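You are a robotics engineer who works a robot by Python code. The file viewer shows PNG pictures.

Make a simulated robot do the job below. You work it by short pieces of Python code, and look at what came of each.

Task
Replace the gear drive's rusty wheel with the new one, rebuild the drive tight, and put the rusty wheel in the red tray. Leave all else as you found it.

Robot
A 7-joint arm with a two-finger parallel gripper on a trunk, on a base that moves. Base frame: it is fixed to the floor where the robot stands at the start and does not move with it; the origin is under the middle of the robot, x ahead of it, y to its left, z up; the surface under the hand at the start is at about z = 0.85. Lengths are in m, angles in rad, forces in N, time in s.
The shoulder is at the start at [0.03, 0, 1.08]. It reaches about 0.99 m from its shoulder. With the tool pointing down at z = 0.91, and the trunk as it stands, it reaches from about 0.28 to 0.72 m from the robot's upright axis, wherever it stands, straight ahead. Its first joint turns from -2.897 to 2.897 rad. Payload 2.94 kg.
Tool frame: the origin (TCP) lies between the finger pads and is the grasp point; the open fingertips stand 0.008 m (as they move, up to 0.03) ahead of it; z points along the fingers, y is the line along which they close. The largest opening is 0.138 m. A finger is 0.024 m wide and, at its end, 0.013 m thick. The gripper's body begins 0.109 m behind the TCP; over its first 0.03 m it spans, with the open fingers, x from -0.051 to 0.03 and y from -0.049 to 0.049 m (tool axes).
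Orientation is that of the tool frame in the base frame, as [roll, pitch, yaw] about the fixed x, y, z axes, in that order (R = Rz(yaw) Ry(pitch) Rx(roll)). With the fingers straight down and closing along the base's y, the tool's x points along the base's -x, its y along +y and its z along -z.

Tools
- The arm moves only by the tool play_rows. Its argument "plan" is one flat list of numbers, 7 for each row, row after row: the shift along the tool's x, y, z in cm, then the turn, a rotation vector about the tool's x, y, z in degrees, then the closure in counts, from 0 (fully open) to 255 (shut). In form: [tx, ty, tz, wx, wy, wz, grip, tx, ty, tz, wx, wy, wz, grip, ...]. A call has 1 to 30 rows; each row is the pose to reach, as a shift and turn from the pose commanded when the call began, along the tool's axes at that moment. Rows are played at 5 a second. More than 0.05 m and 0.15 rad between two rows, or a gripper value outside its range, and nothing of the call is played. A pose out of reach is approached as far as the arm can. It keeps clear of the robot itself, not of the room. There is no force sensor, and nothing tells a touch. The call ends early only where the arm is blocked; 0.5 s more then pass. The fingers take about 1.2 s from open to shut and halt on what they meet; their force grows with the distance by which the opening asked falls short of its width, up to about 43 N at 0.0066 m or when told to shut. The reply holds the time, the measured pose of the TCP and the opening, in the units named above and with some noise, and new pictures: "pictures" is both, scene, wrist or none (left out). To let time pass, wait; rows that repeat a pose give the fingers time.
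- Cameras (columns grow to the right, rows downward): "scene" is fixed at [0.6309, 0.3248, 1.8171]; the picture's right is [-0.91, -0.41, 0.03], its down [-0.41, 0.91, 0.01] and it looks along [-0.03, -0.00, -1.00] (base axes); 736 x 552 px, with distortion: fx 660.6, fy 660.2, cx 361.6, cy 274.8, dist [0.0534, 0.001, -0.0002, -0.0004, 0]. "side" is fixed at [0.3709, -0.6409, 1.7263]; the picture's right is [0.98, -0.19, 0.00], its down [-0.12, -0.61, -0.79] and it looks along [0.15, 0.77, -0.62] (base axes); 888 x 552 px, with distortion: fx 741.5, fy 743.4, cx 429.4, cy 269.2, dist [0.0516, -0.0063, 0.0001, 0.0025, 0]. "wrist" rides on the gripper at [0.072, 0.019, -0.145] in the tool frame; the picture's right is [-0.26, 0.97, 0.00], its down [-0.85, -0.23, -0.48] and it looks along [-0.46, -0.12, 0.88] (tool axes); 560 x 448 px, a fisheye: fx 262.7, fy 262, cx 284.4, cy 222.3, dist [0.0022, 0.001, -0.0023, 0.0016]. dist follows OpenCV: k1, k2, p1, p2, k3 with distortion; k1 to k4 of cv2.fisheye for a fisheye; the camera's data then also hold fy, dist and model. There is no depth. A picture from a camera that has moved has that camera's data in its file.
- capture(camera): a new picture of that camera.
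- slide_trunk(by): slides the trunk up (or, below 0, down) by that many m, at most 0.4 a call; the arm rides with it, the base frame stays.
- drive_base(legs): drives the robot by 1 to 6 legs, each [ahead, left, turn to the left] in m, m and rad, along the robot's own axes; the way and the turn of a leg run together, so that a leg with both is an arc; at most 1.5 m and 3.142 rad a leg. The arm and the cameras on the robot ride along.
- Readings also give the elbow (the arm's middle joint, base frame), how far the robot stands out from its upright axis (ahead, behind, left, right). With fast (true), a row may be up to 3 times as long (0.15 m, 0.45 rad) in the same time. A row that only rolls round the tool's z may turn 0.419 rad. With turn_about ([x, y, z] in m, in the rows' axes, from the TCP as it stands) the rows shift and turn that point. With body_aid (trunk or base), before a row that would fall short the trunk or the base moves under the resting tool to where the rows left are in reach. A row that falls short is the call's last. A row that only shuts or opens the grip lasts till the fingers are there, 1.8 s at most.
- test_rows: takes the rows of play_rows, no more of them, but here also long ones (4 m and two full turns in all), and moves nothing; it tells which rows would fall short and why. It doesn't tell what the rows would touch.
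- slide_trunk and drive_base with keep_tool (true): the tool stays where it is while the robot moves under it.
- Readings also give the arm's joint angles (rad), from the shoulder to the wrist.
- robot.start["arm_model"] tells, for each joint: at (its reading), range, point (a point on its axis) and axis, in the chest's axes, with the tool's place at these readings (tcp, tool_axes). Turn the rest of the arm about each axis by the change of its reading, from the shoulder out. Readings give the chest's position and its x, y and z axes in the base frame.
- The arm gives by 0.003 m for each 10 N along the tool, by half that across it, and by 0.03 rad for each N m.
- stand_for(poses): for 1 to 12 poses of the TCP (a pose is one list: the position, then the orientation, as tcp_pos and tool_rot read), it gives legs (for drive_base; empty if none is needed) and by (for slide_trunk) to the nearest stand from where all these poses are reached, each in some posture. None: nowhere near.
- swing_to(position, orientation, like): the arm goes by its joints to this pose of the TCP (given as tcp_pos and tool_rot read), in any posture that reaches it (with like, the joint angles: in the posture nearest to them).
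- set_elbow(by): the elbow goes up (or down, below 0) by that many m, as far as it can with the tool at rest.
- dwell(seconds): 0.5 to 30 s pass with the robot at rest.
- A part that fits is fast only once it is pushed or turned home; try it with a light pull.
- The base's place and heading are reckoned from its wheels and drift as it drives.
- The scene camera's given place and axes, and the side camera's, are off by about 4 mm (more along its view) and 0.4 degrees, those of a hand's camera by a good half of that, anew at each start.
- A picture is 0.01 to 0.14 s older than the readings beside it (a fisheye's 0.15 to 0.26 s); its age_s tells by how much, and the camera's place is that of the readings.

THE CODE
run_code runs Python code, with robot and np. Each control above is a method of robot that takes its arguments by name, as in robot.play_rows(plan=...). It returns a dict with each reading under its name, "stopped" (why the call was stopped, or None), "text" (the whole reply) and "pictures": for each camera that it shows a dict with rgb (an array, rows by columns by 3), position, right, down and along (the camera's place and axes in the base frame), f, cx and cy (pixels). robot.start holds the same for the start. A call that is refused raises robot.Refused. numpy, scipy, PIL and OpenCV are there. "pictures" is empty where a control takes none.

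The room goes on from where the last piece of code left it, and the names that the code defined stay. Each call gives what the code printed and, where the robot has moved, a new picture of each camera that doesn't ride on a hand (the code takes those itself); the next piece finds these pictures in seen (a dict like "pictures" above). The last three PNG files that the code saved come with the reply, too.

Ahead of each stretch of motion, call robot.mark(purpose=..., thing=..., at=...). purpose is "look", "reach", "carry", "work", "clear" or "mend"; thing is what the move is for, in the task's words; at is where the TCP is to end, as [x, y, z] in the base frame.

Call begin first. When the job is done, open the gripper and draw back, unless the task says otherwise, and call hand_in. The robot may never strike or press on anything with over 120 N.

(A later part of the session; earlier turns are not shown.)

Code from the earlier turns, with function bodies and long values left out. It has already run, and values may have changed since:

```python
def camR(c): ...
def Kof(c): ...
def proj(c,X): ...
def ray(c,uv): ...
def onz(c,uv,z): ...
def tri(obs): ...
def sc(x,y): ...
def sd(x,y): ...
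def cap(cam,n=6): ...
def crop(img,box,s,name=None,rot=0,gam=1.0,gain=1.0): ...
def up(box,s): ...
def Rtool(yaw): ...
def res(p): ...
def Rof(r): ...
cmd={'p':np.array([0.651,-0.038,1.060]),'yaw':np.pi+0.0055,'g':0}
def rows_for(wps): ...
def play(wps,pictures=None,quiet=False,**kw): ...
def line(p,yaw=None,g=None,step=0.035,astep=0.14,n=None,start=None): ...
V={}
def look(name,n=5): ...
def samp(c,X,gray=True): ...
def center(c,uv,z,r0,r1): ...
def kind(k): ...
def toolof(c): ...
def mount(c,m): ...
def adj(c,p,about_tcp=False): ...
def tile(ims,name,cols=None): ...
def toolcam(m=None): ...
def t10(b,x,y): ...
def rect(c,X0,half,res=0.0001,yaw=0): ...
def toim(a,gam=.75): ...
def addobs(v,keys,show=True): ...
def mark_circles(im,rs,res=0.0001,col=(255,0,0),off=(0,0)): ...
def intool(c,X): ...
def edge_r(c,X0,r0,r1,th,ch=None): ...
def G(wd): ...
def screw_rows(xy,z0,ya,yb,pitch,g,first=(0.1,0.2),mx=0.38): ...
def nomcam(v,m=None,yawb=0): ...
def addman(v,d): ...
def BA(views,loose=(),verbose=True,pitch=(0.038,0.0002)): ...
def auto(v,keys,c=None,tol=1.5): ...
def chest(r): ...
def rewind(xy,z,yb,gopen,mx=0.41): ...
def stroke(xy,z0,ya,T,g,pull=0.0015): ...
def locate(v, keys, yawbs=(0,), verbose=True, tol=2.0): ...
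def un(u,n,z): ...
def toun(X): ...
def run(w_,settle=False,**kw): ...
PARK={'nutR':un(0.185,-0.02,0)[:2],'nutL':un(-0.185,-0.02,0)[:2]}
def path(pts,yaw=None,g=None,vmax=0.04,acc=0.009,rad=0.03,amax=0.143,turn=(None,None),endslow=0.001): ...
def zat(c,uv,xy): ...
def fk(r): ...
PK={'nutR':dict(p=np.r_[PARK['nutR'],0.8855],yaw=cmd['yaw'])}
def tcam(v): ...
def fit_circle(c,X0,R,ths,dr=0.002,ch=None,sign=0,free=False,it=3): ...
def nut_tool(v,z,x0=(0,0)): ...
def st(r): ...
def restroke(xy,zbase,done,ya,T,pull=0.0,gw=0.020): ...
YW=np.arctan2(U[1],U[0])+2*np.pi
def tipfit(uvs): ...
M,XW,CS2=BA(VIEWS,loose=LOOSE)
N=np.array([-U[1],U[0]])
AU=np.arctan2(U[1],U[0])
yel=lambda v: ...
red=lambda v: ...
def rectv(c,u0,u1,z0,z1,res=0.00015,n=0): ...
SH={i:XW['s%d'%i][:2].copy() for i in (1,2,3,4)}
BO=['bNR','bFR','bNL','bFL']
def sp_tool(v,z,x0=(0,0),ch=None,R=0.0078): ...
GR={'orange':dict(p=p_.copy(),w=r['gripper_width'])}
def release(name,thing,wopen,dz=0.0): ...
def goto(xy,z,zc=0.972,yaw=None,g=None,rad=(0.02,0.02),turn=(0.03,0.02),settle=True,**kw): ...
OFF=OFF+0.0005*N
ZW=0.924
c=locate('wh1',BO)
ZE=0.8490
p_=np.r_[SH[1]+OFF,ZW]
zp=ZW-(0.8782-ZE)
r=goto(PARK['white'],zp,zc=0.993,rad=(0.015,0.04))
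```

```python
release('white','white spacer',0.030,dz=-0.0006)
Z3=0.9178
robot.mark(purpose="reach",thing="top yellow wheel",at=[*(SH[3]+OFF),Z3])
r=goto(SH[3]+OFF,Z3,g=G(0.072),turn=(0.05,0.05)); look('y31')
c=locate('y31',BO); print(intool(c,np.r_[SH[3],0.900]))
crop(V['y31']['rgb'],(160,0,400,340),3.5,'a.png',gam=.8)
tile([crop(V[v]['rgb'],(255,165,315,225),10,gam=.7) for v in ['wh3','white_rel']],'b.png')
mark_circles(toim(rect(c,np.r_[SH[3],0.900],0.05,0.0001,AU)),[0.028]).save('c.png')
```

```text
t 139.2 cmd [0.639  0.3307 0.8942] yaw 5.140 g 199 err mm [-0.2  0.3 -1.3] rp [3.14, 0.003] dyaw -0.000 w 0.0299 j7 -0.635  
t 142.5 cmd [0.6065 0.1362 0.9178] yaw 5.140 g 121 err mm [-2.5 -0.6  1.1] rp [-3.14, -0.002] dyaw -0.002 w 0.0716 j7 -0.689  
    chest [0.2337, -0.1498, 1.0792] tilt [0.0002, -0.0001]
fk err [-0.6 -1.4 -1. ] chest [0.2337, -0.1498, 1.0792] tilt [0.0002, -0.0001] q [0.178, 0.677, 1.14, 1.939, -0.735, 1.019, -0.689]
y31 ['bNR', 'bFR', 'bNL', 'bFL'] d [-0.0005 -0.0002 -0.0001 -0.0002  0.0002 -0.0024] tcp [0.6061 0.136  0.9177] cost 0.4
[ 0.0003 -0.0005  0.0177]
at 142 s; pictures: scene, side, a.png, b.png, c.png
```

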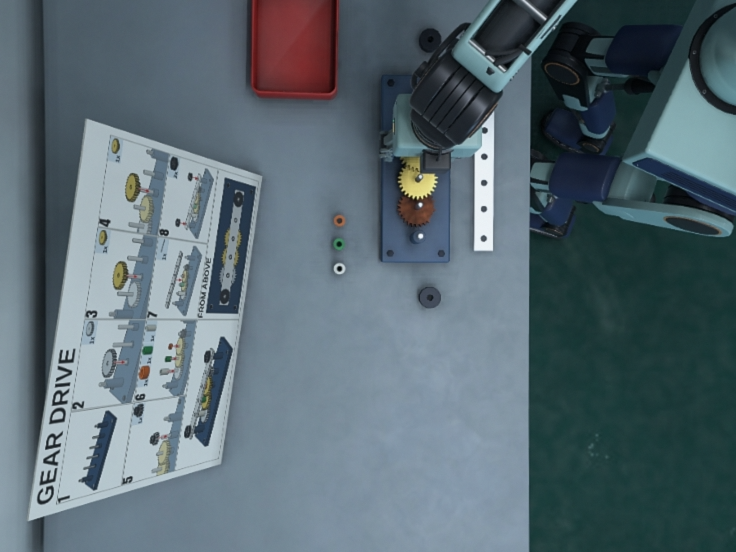

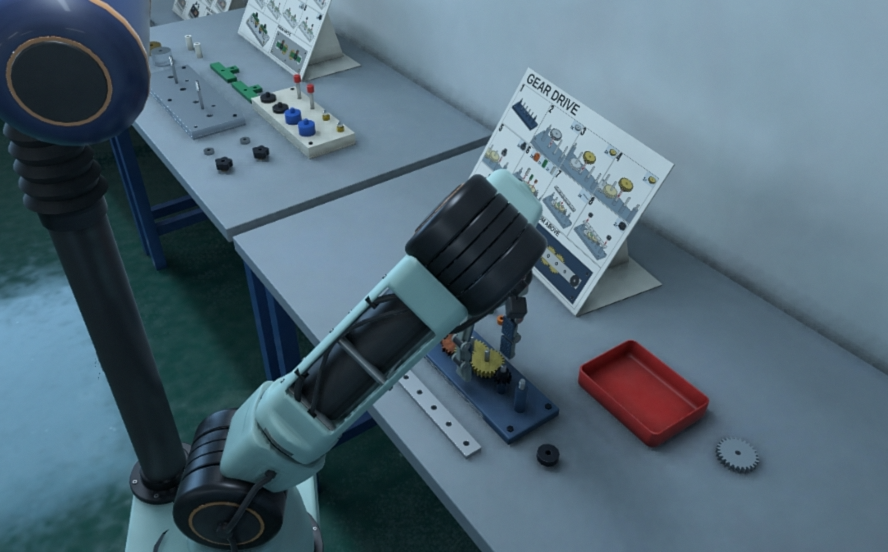

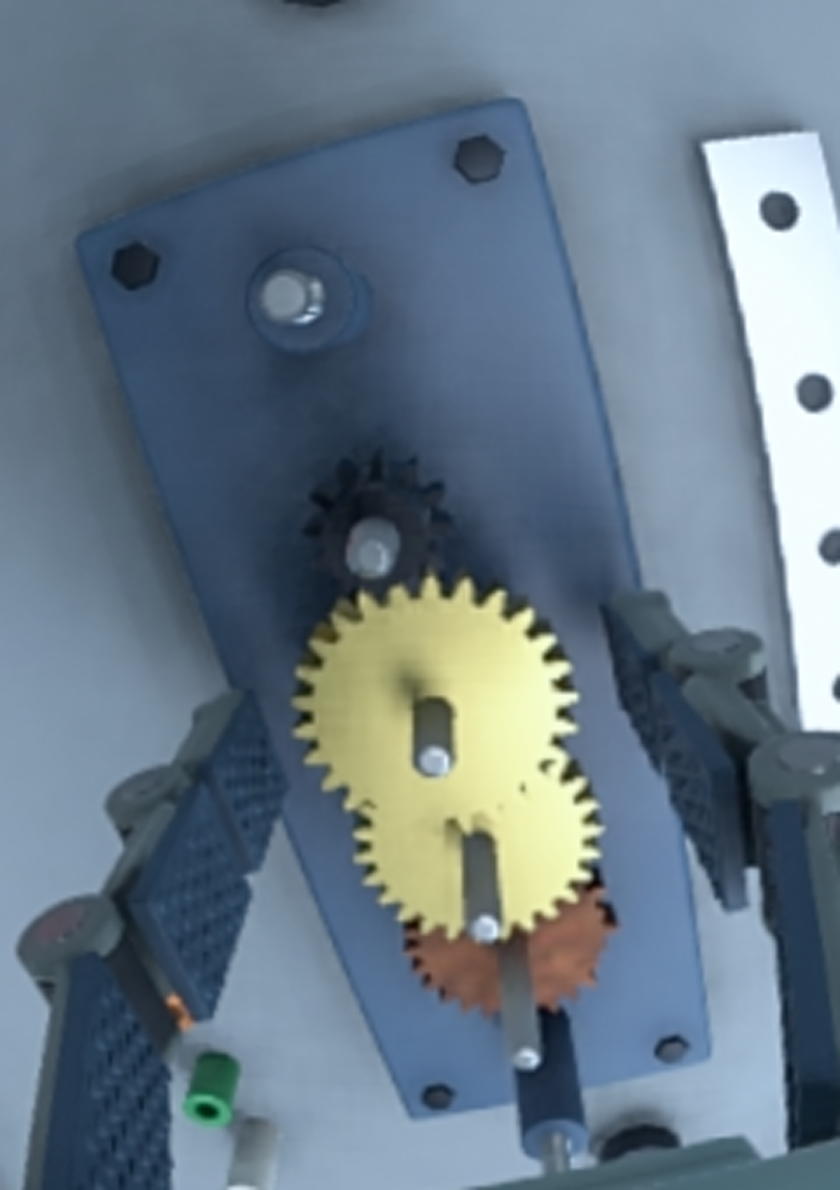

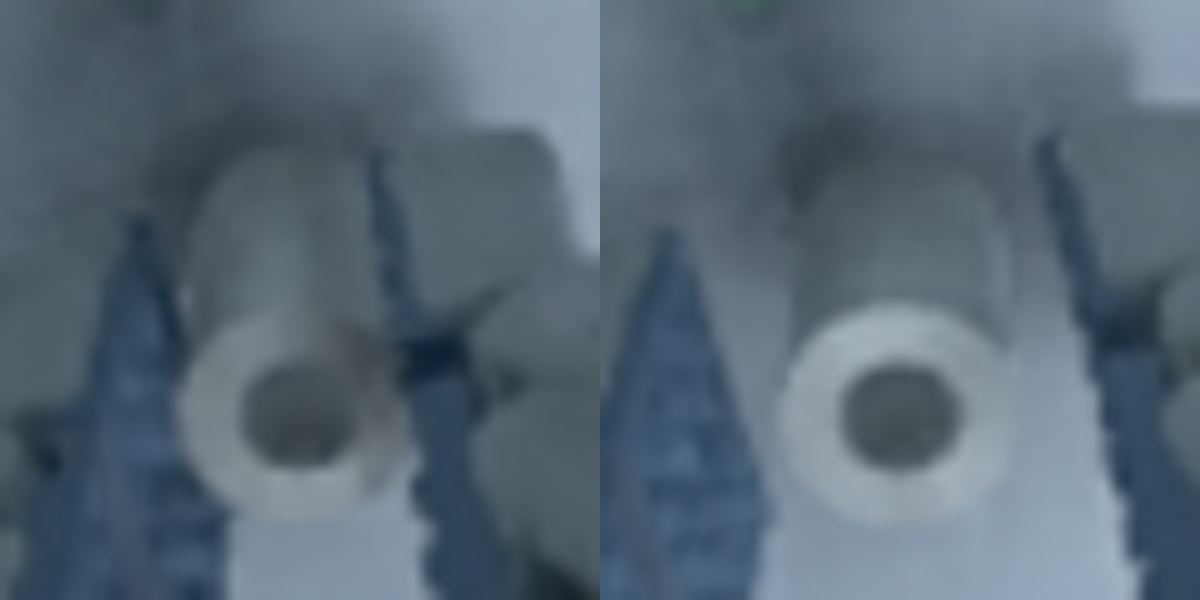

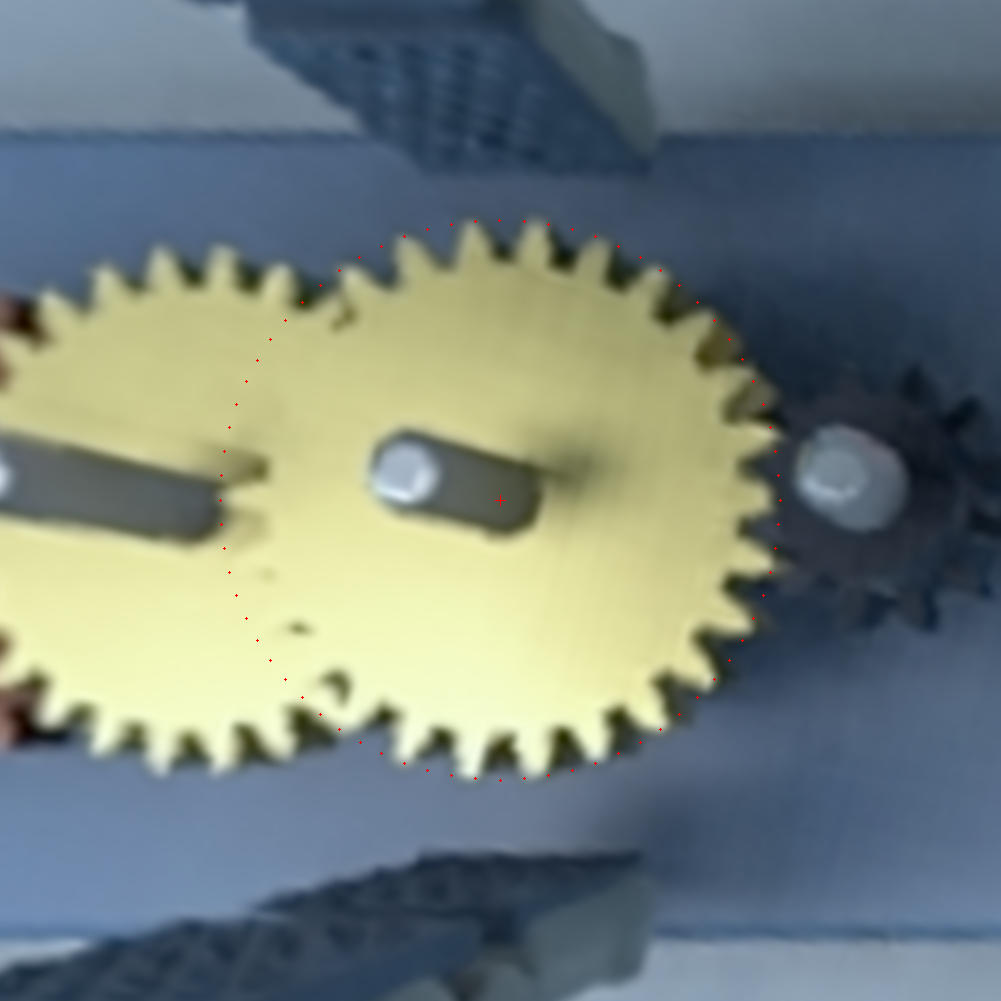

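```python
p_=np.r_[SH[3]+OFF+0.0004*N,Z3]
r=play([(p_,YW,G(0.064)),(p_,YW,G(0.049))]); print(st(r)); look('y32')
assert 0.052<r['gripper_width']<0.058
c=locate('y32',BO); print(intool(c,np.r_[SH[3],0.900]))
GR['w3']=dict(p=p_.copy(),w=r['gripper_width'])
zp=Z3-(0.879-ZE)+0.0003
robot.mark(purpose="carry",thing="top yellow wheel, to the bench",at=[*PARK['w3'],zp])
r=play([(p_+[0,0,d],YW,cmd['g']) for d in (0.002,0.007,0.015,0.027,0.040,0.050,0.054)]); print(st(r)); look('y33')
crop(V['y33']['rgb'],(160,0,400,340),3.5,'a.png',gam=.8)
tile([crop(V[v]['rgb'],(225,145,345,255),6,gam=.8) for v in ['y32','y33']],'b.png')
```

```text
t 143.7 cmd [0.6069 0.1364 0.9178] yaw 5.140 g 164 err mm [-0.8 -0.2 -1. ] rp [-3.141, -0.002] dyaw -0.002 w 0.0553 j7 -0.689  
fk err [-0.  -0.3 -0.3] chest [0.2336, -0.1498, 1.0792] tilt [0.0, 0.0] q [0.176, 0.679, 1.14, 1.934, -0.735, 1.021, -0.689]
y32 ['bNR', 'bFR', 'bNL', 'bFL'] d [-0.0001 -0.0001 -0.0001 -0.0004 -0.0001 -0.0037] tcp [0.6068 0.1363 0.9177] cost 0.3
[0.0002 0.0003 0.0177]
t 145.4 cmd [0.6069 0.1364 0.9718] yaw 5.140 g 164 err mm [-2.   0.9  0.8] rp [-3.141, -0.002] dyaw -0.000 w 0.0553 j7 -0.763  
fk err [-1.6 -0.8 -0.5] chest [0.2336, -0.1497, 1.0792] tilt [0.0, 0.0001] q [0.237, 0.602, 1.227, 1.878, -0.632, 1.126, -0.763]
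at 145 s; pictures: scene, side, a.png, b.png
```

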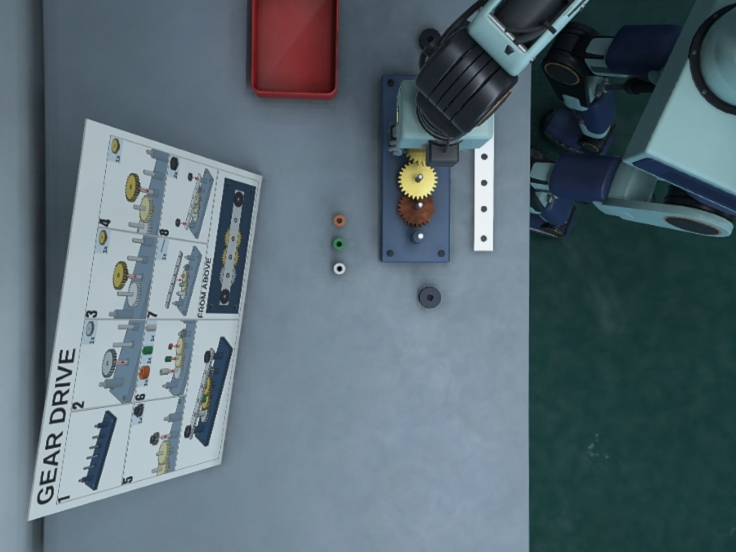

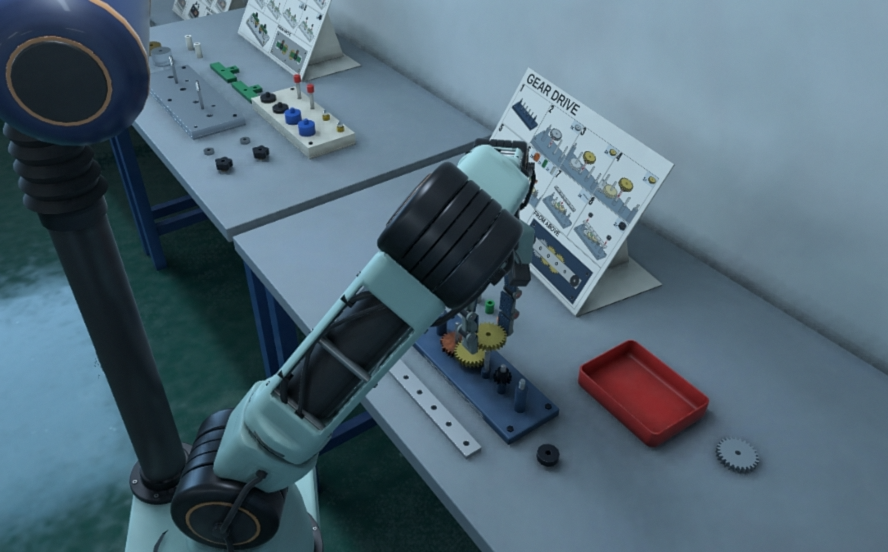

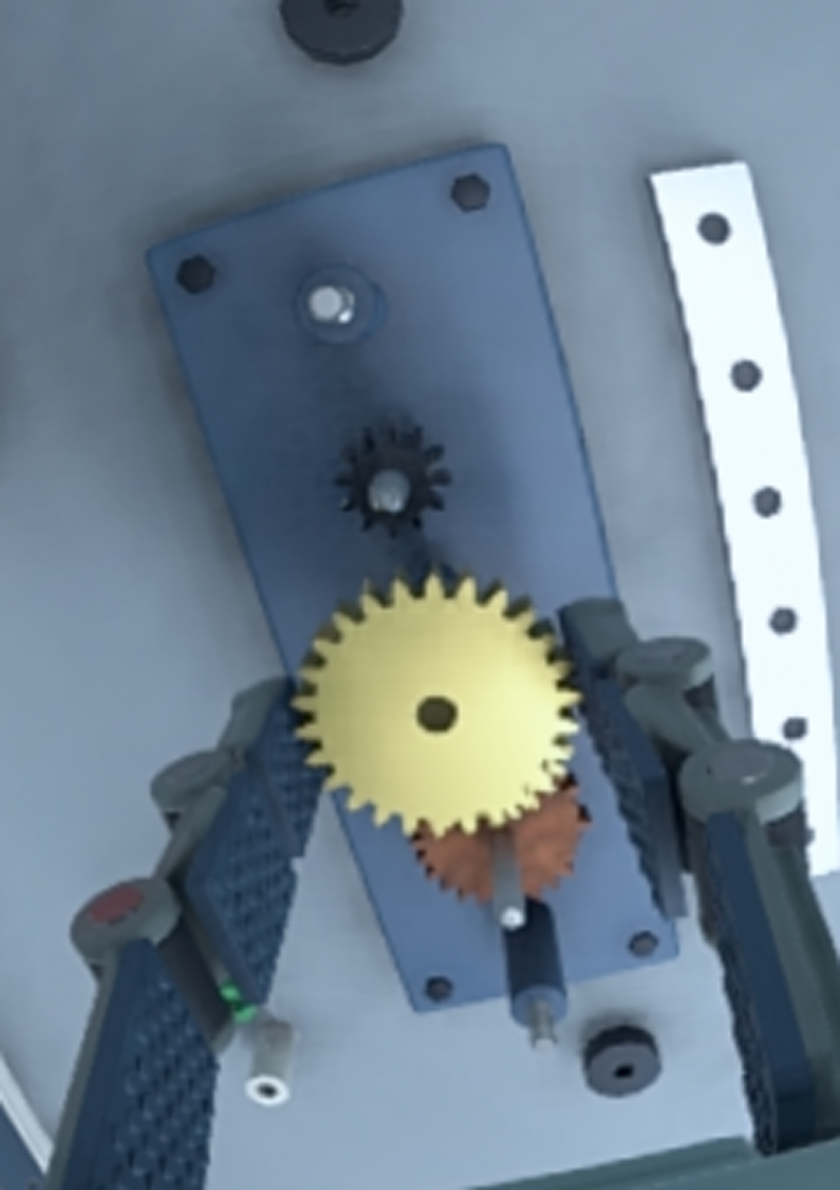

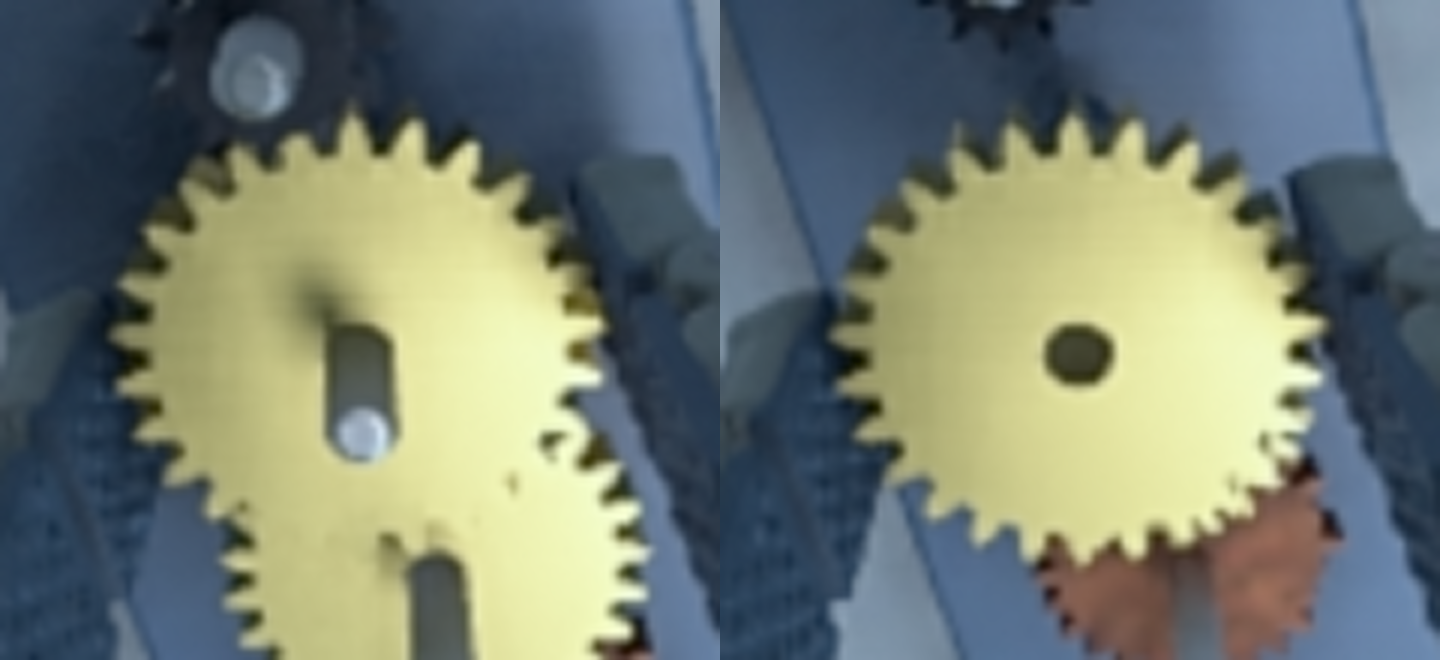

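```python
w_=path([np.r_[PARK['w3'],0.976],np.r_[PARK['w3'],zp]],rad=[0.04])
r=run(w_,settle=True); print(st(r)); look('y34')
crop(V['y34']['rgb'],(0,0,560,448),2.5,'a.png')
S3=cap('scene',6); crop(S3['rgb'],(300,60,500,280),5,'b.png')
```

```text
t 147.9 cmd [0.7188 0.155  0.8881] yaw 5.140 g 164 err mm [ 0.1  0.5 -1.6] rp [-3.141, -0.002] dyaw -0.002 w 0.0553 j7 -0.855  
    chest [0.2332, -0.1486, 1.0808] tilt [0.0, 0.0]
fk err [-0.5  1.  -0.4] chest [0.2332, -0.1486, 1.0808] tilt [0.0, 0.0] q [0.042, 0.909, 0.991, 1.559, -0.819, 1.133, -0.855]
at 148 s; pictures: scene, side, a.png, b.png
```

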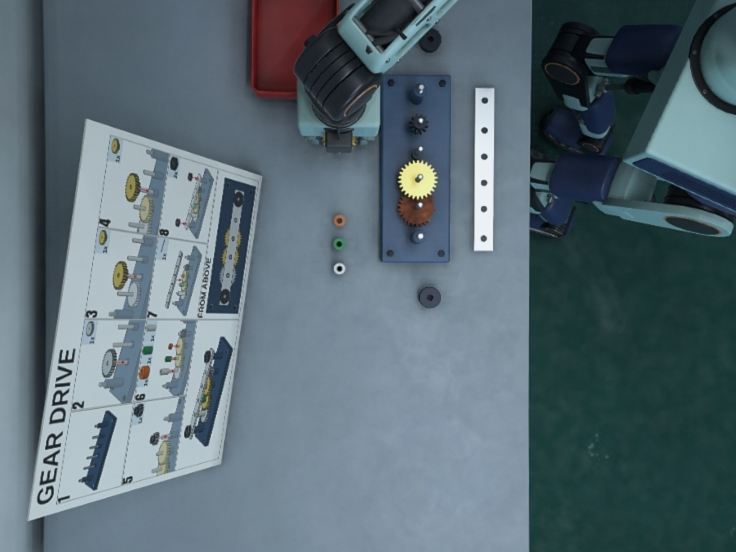

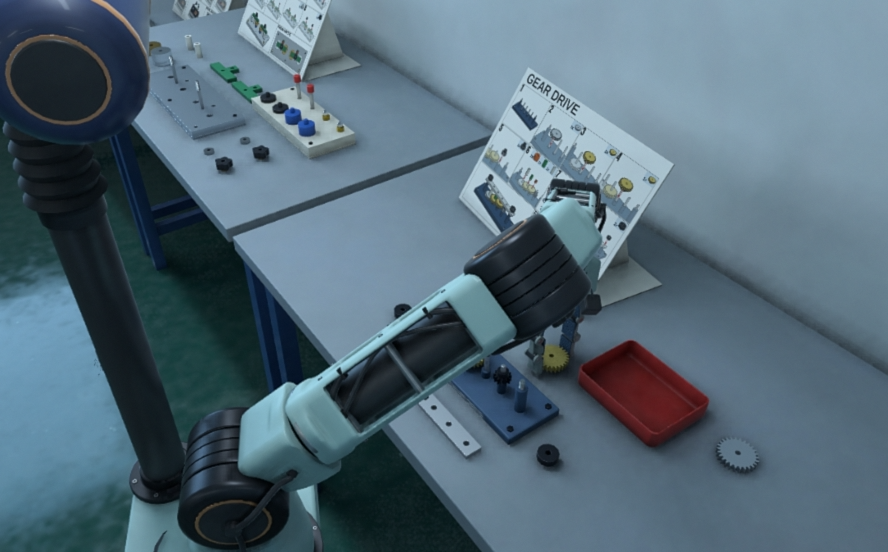

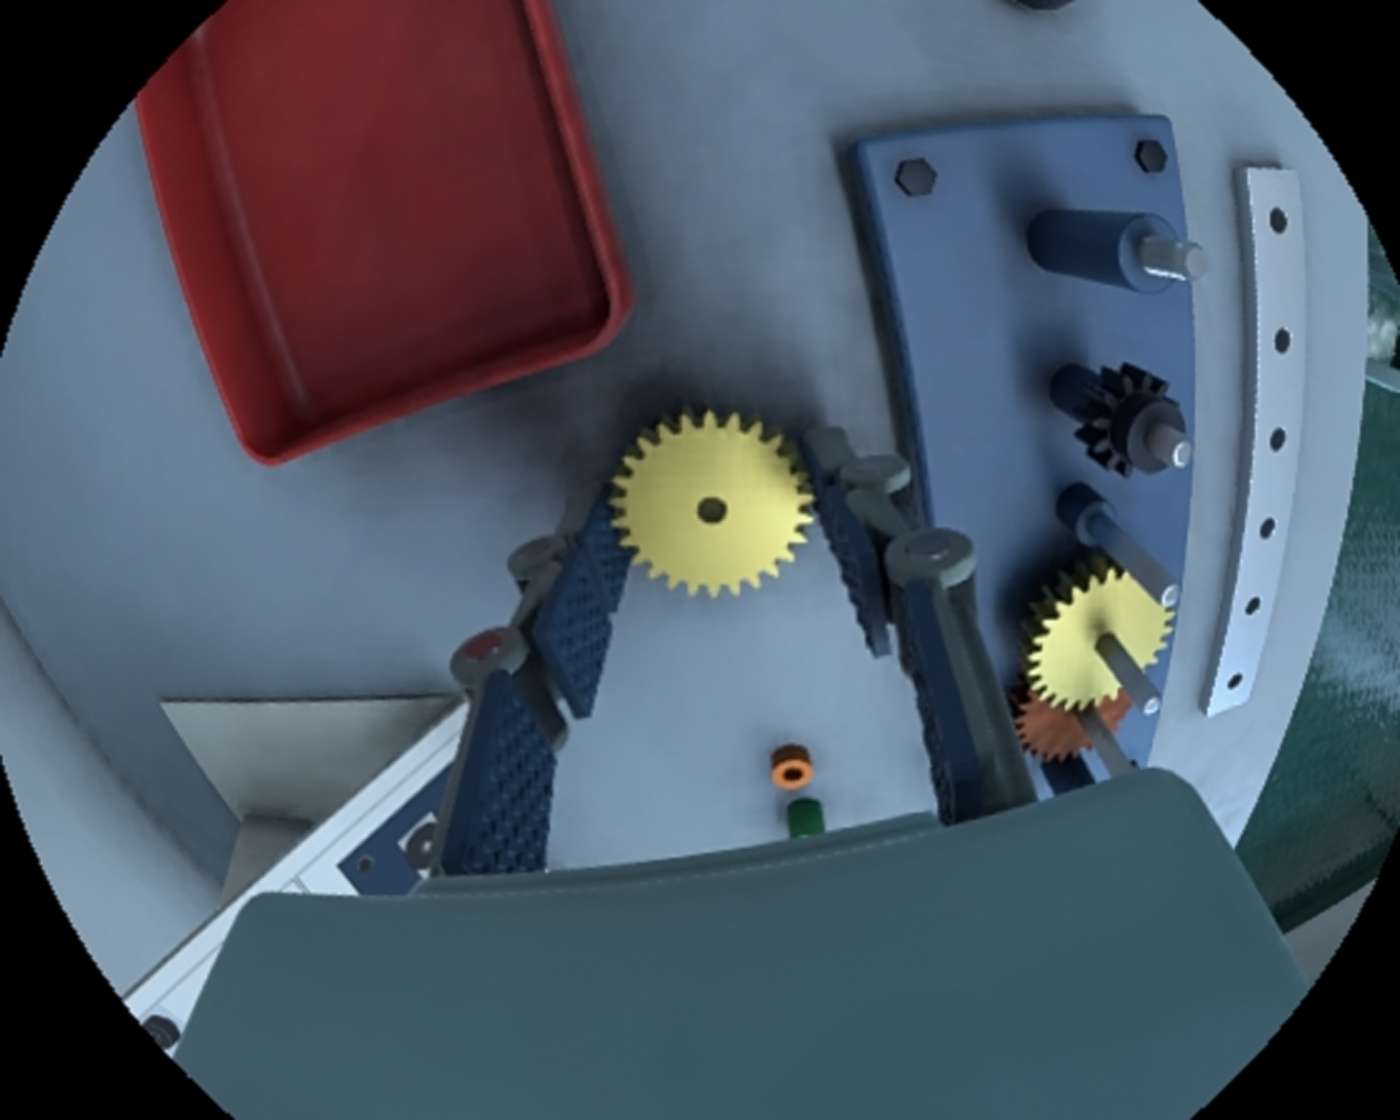

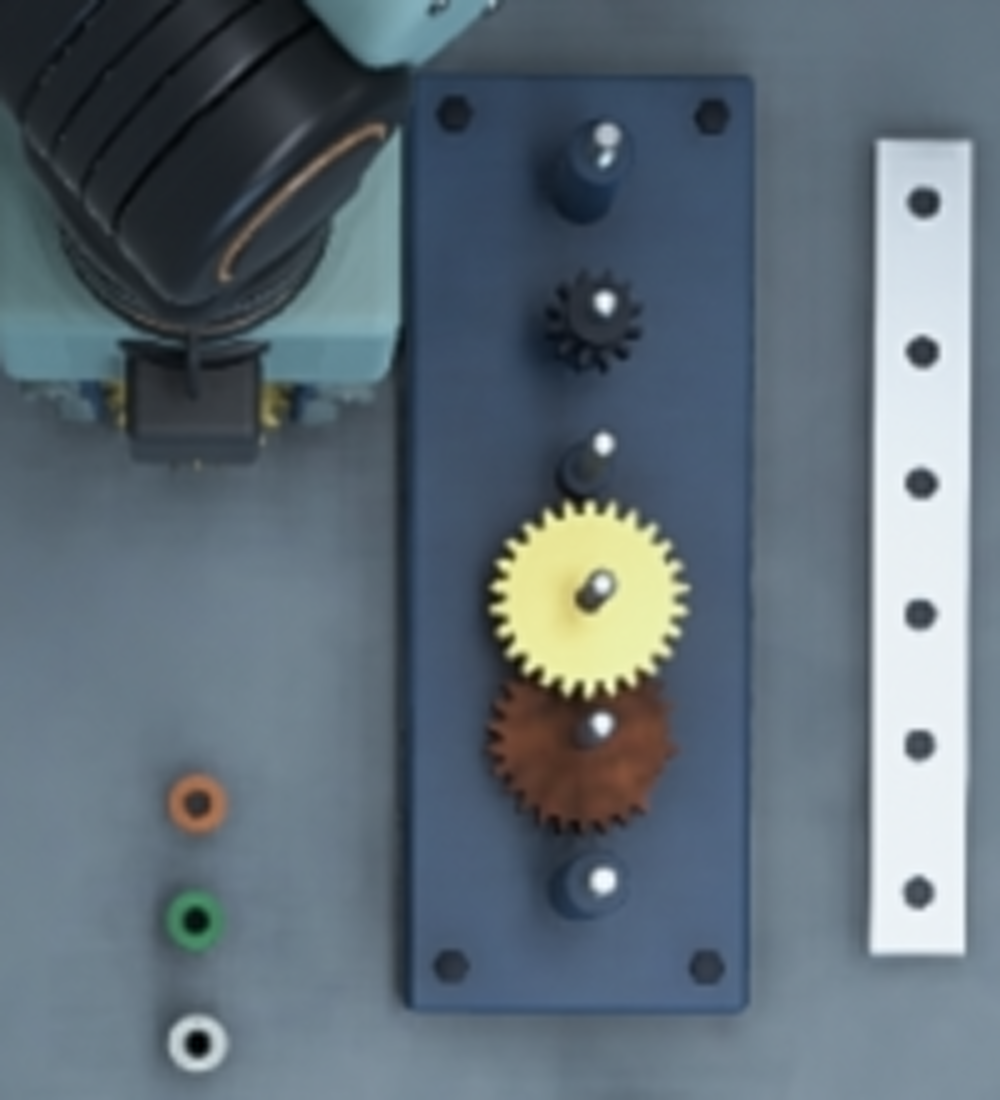

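```python
r=release('w3','top yellow wheel',0.070,dz=-0.0008); print(st(r))
Z2=Z3-0.011
robot.mark(purpose="reach",thing="second yellow wheel",at=[*(SH[2]+OFF),Z2])
r=goto(SH[2]+OFF+0.0002*N,Z2,zc=0.968); look('y21')
c=locate('y21',BO); print(intool(c,np.r_[SH[2],0.889]))
crop(V['y21']['rgb'],(160,0,400,340),3.5,'a.png',gam=.8)
tile([crop(V[v]['rgb'],(225,145,345,255),6,gam=.8) for v in ['y34','w3_rel']],'b.png')
mark_circles(toim(rect(c,np.r_[SH[2],0.889],0.05,0.0001,AU)),[0.028]).save('c.png')
```

```text
t 148.6 cmd [0.7188 0.155  0.8873] yaw 5.140 g 125 err mm [-0.6  1.1 -1.2] rp [-3.141, -0.002] dyaw -0.002 w 0.0707 j7 -0.855  
fk err [ 0.6  1.1 -0.4] chest [0.2332, -0.1486, 1.0807] tilt [0.0, 0.0] q [0.042, 0.911, 0.99, 1.557, -0.82, 1.131, -0.855]
t 151.4 cmd [0.591  0.1708 0.9068] yaw 5.140 g 125 err mm [ 0.7 -0.3 -0.2] rp [-3.141, -0.003] dyaw -0.002 w 0.0702 j7 -0.618  
    chest [0.2334, -0.148, 1.0798] tilt [0.0, 0.0]
fk err [0.9 0.9 0.8] chest [0.2334, -0.148, 1.0798] tilt [0.0, 0.0] q [0.047, 0.703, 1.086, 1.899, -0.744, 1.012, -0.618]
y21 ['bFR', 'bNL', 'bFL'] d [ 0.0004 -0.0005  0.0008 -0.0008 -0.0001 -0.0035] tcp [0.5914 0.1703 0.9076] cost 0.4
[-0.0004  0.0003  0.0186]
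at 151 s; pictures: scene, side, a.png, b.png, c.png
```

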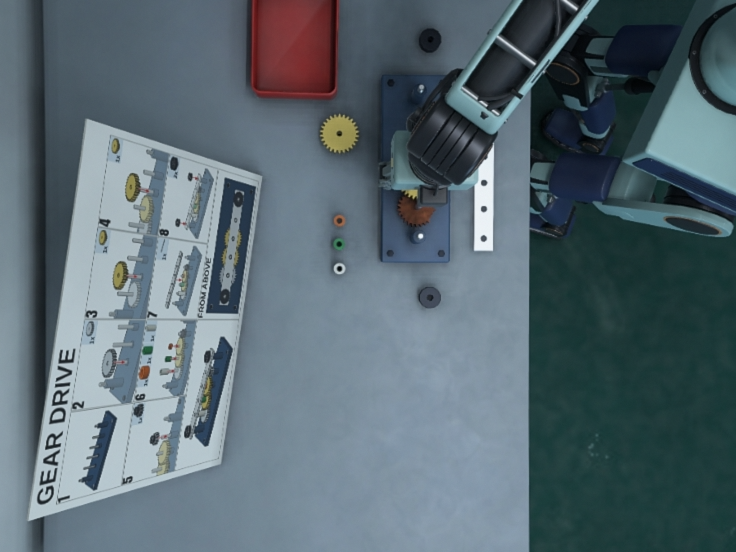

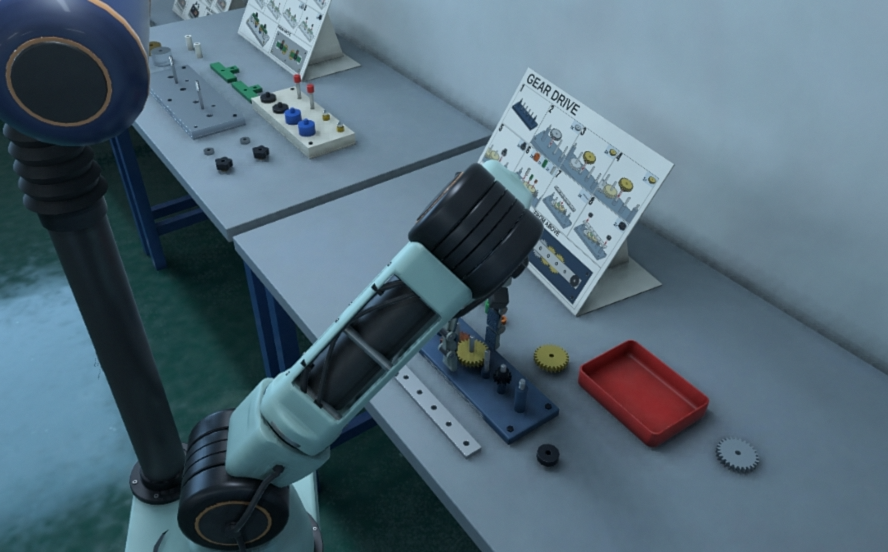

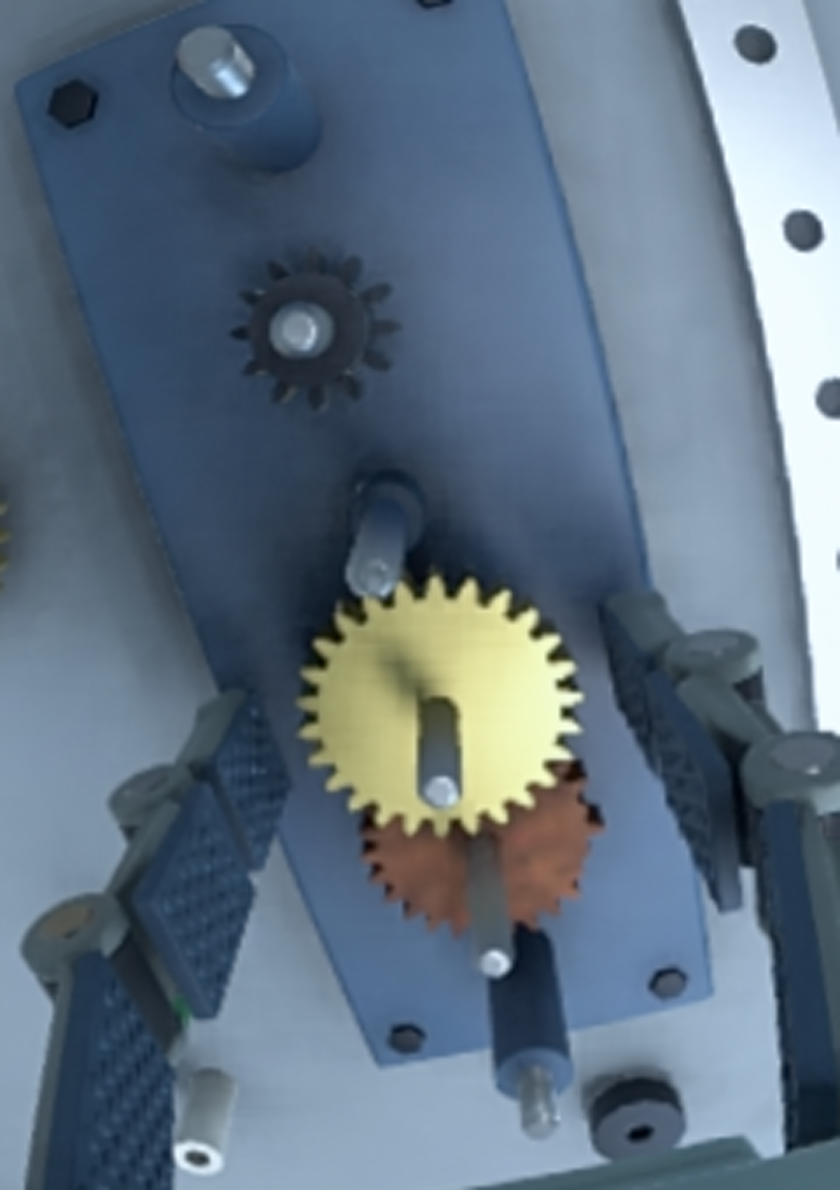

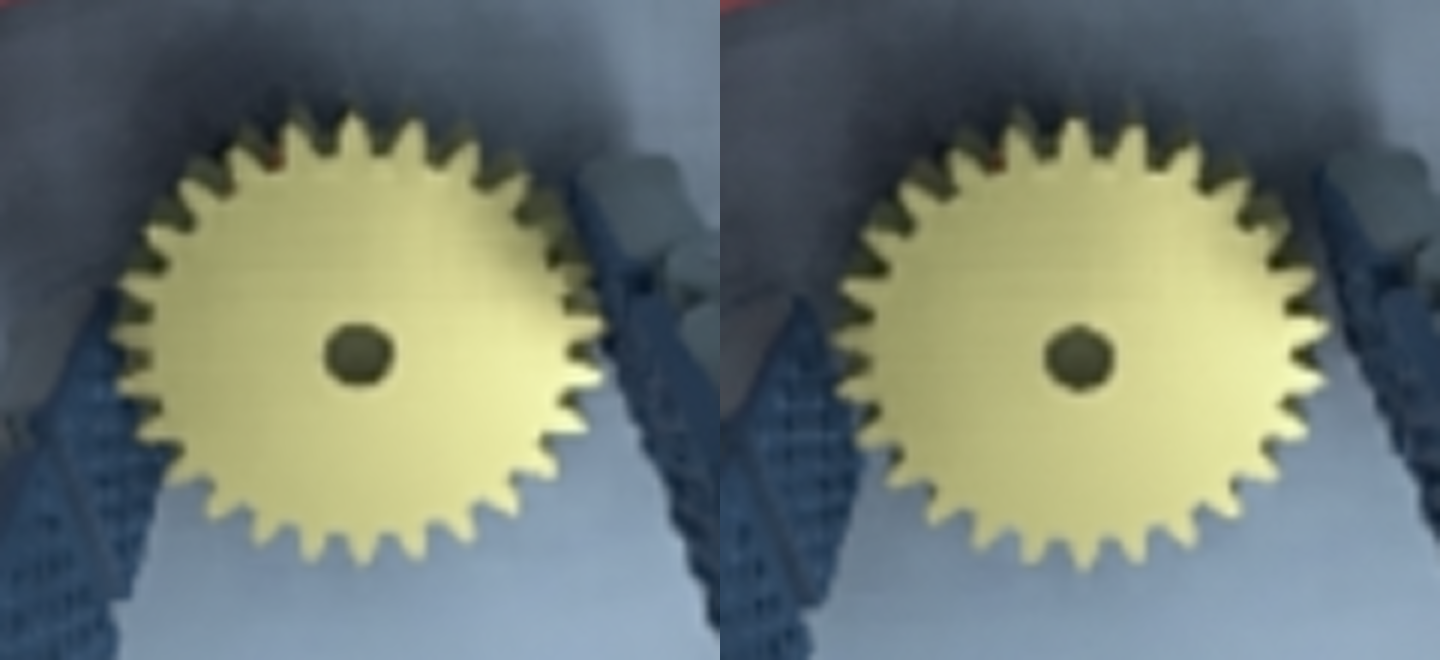

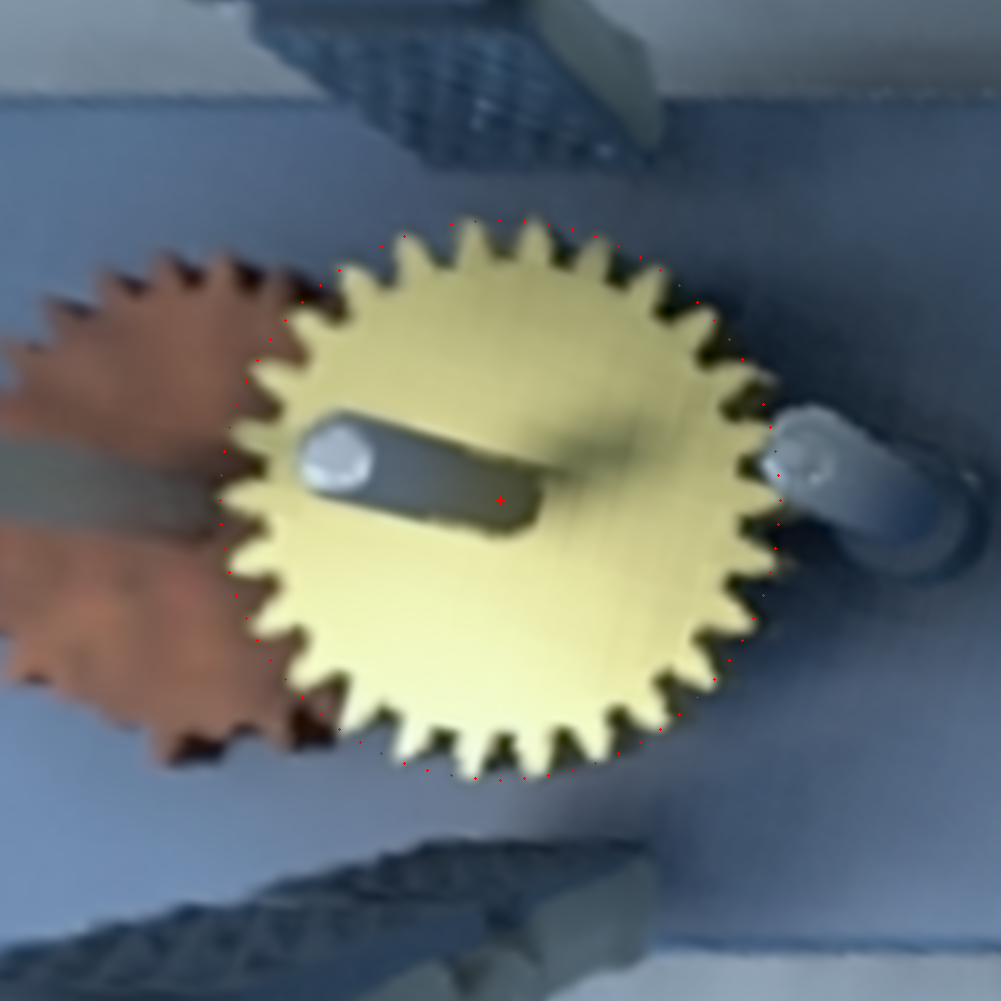

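```python
p_=np.r_[SH[2]+OFF,Z2-0.0005]
r=play([(p_,YW,G(0.064)),(p_,YW,G(0.049))]); print(st(r)); look('y22')
assert 0.052<r['gripper_width']<0.058
c=locate('y22',BO); print(intool(c,np.r_[SH[2],0.889]))
GR['w2']=dict(p=p_.copy(),w=r['gripper_width'])
zp=PK['w3']['p'][2]+0.0003
robot.mark(purpose="carry",thing="second yellow wheel, to the bench",at=[*PARK['w2'],zp])
r=goto(PARK['w2'],zp,zc=0.985,rad=(0.014,0.04),acc=0.007); look('y23')
tile([crop(V[v]['rgb'],(225,145,345,255),6,gam=.8) for v in ['y22','y23']],'b.png')
S4=cap('scene',6); crop(S4['rgb'],(300,60,500,280),5,'c.png')
crop(V['y23']['rgb'],(0,0,560,448),2.5,'a.png')
```

```text
t 152.6 cmd [0.5909 0.1707 0.9063] yaw 5.140 g 164 err mm [-1.1  0.3  0.7] rp [-3.141, -0.002] dyaw -0.002 w 0.0553 j7 -0.616  
fk err [-0.   1.3  1.2] chest [0.2333, -0.1482, 1.0798] tilt [-0.0001, -0.0002] q [0.047, 0.702, 1.087, 1.902, -0.744, 1.009, -0.616]
y22 ['bFR', 'bNL', 'bFL'] d [ 0.0001 -0.0004  0.0009 -0.0005 -0.0001 -0.0038] tcp [0.591  0.1703 0.9072] cost 0.2
[-0.0002 -0.      0.0182]
t 155.7 cmd [0.6906 0.2169 0.8876] yaw 5.140 g 164 err mm [-0.8 -0.1  0.8] rp [-3.141, -0.003] dyaw -0.002 w 0.0553 j7 -0.759  
    chest [0.2335, -0.1479, 1.0803] tilt [0.0002, 0.0002]
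fk err [0.1 0.3 0.1] chest [0.2335, -0.1479, 1.0803] tilt [0.0002, 0.0002] q [-0.106, 0.934, 0.977, 1.492, -0.815, 1.159, -0.759]
at 156 s; pictures: scene, side, b.png, c.png, a.png
```

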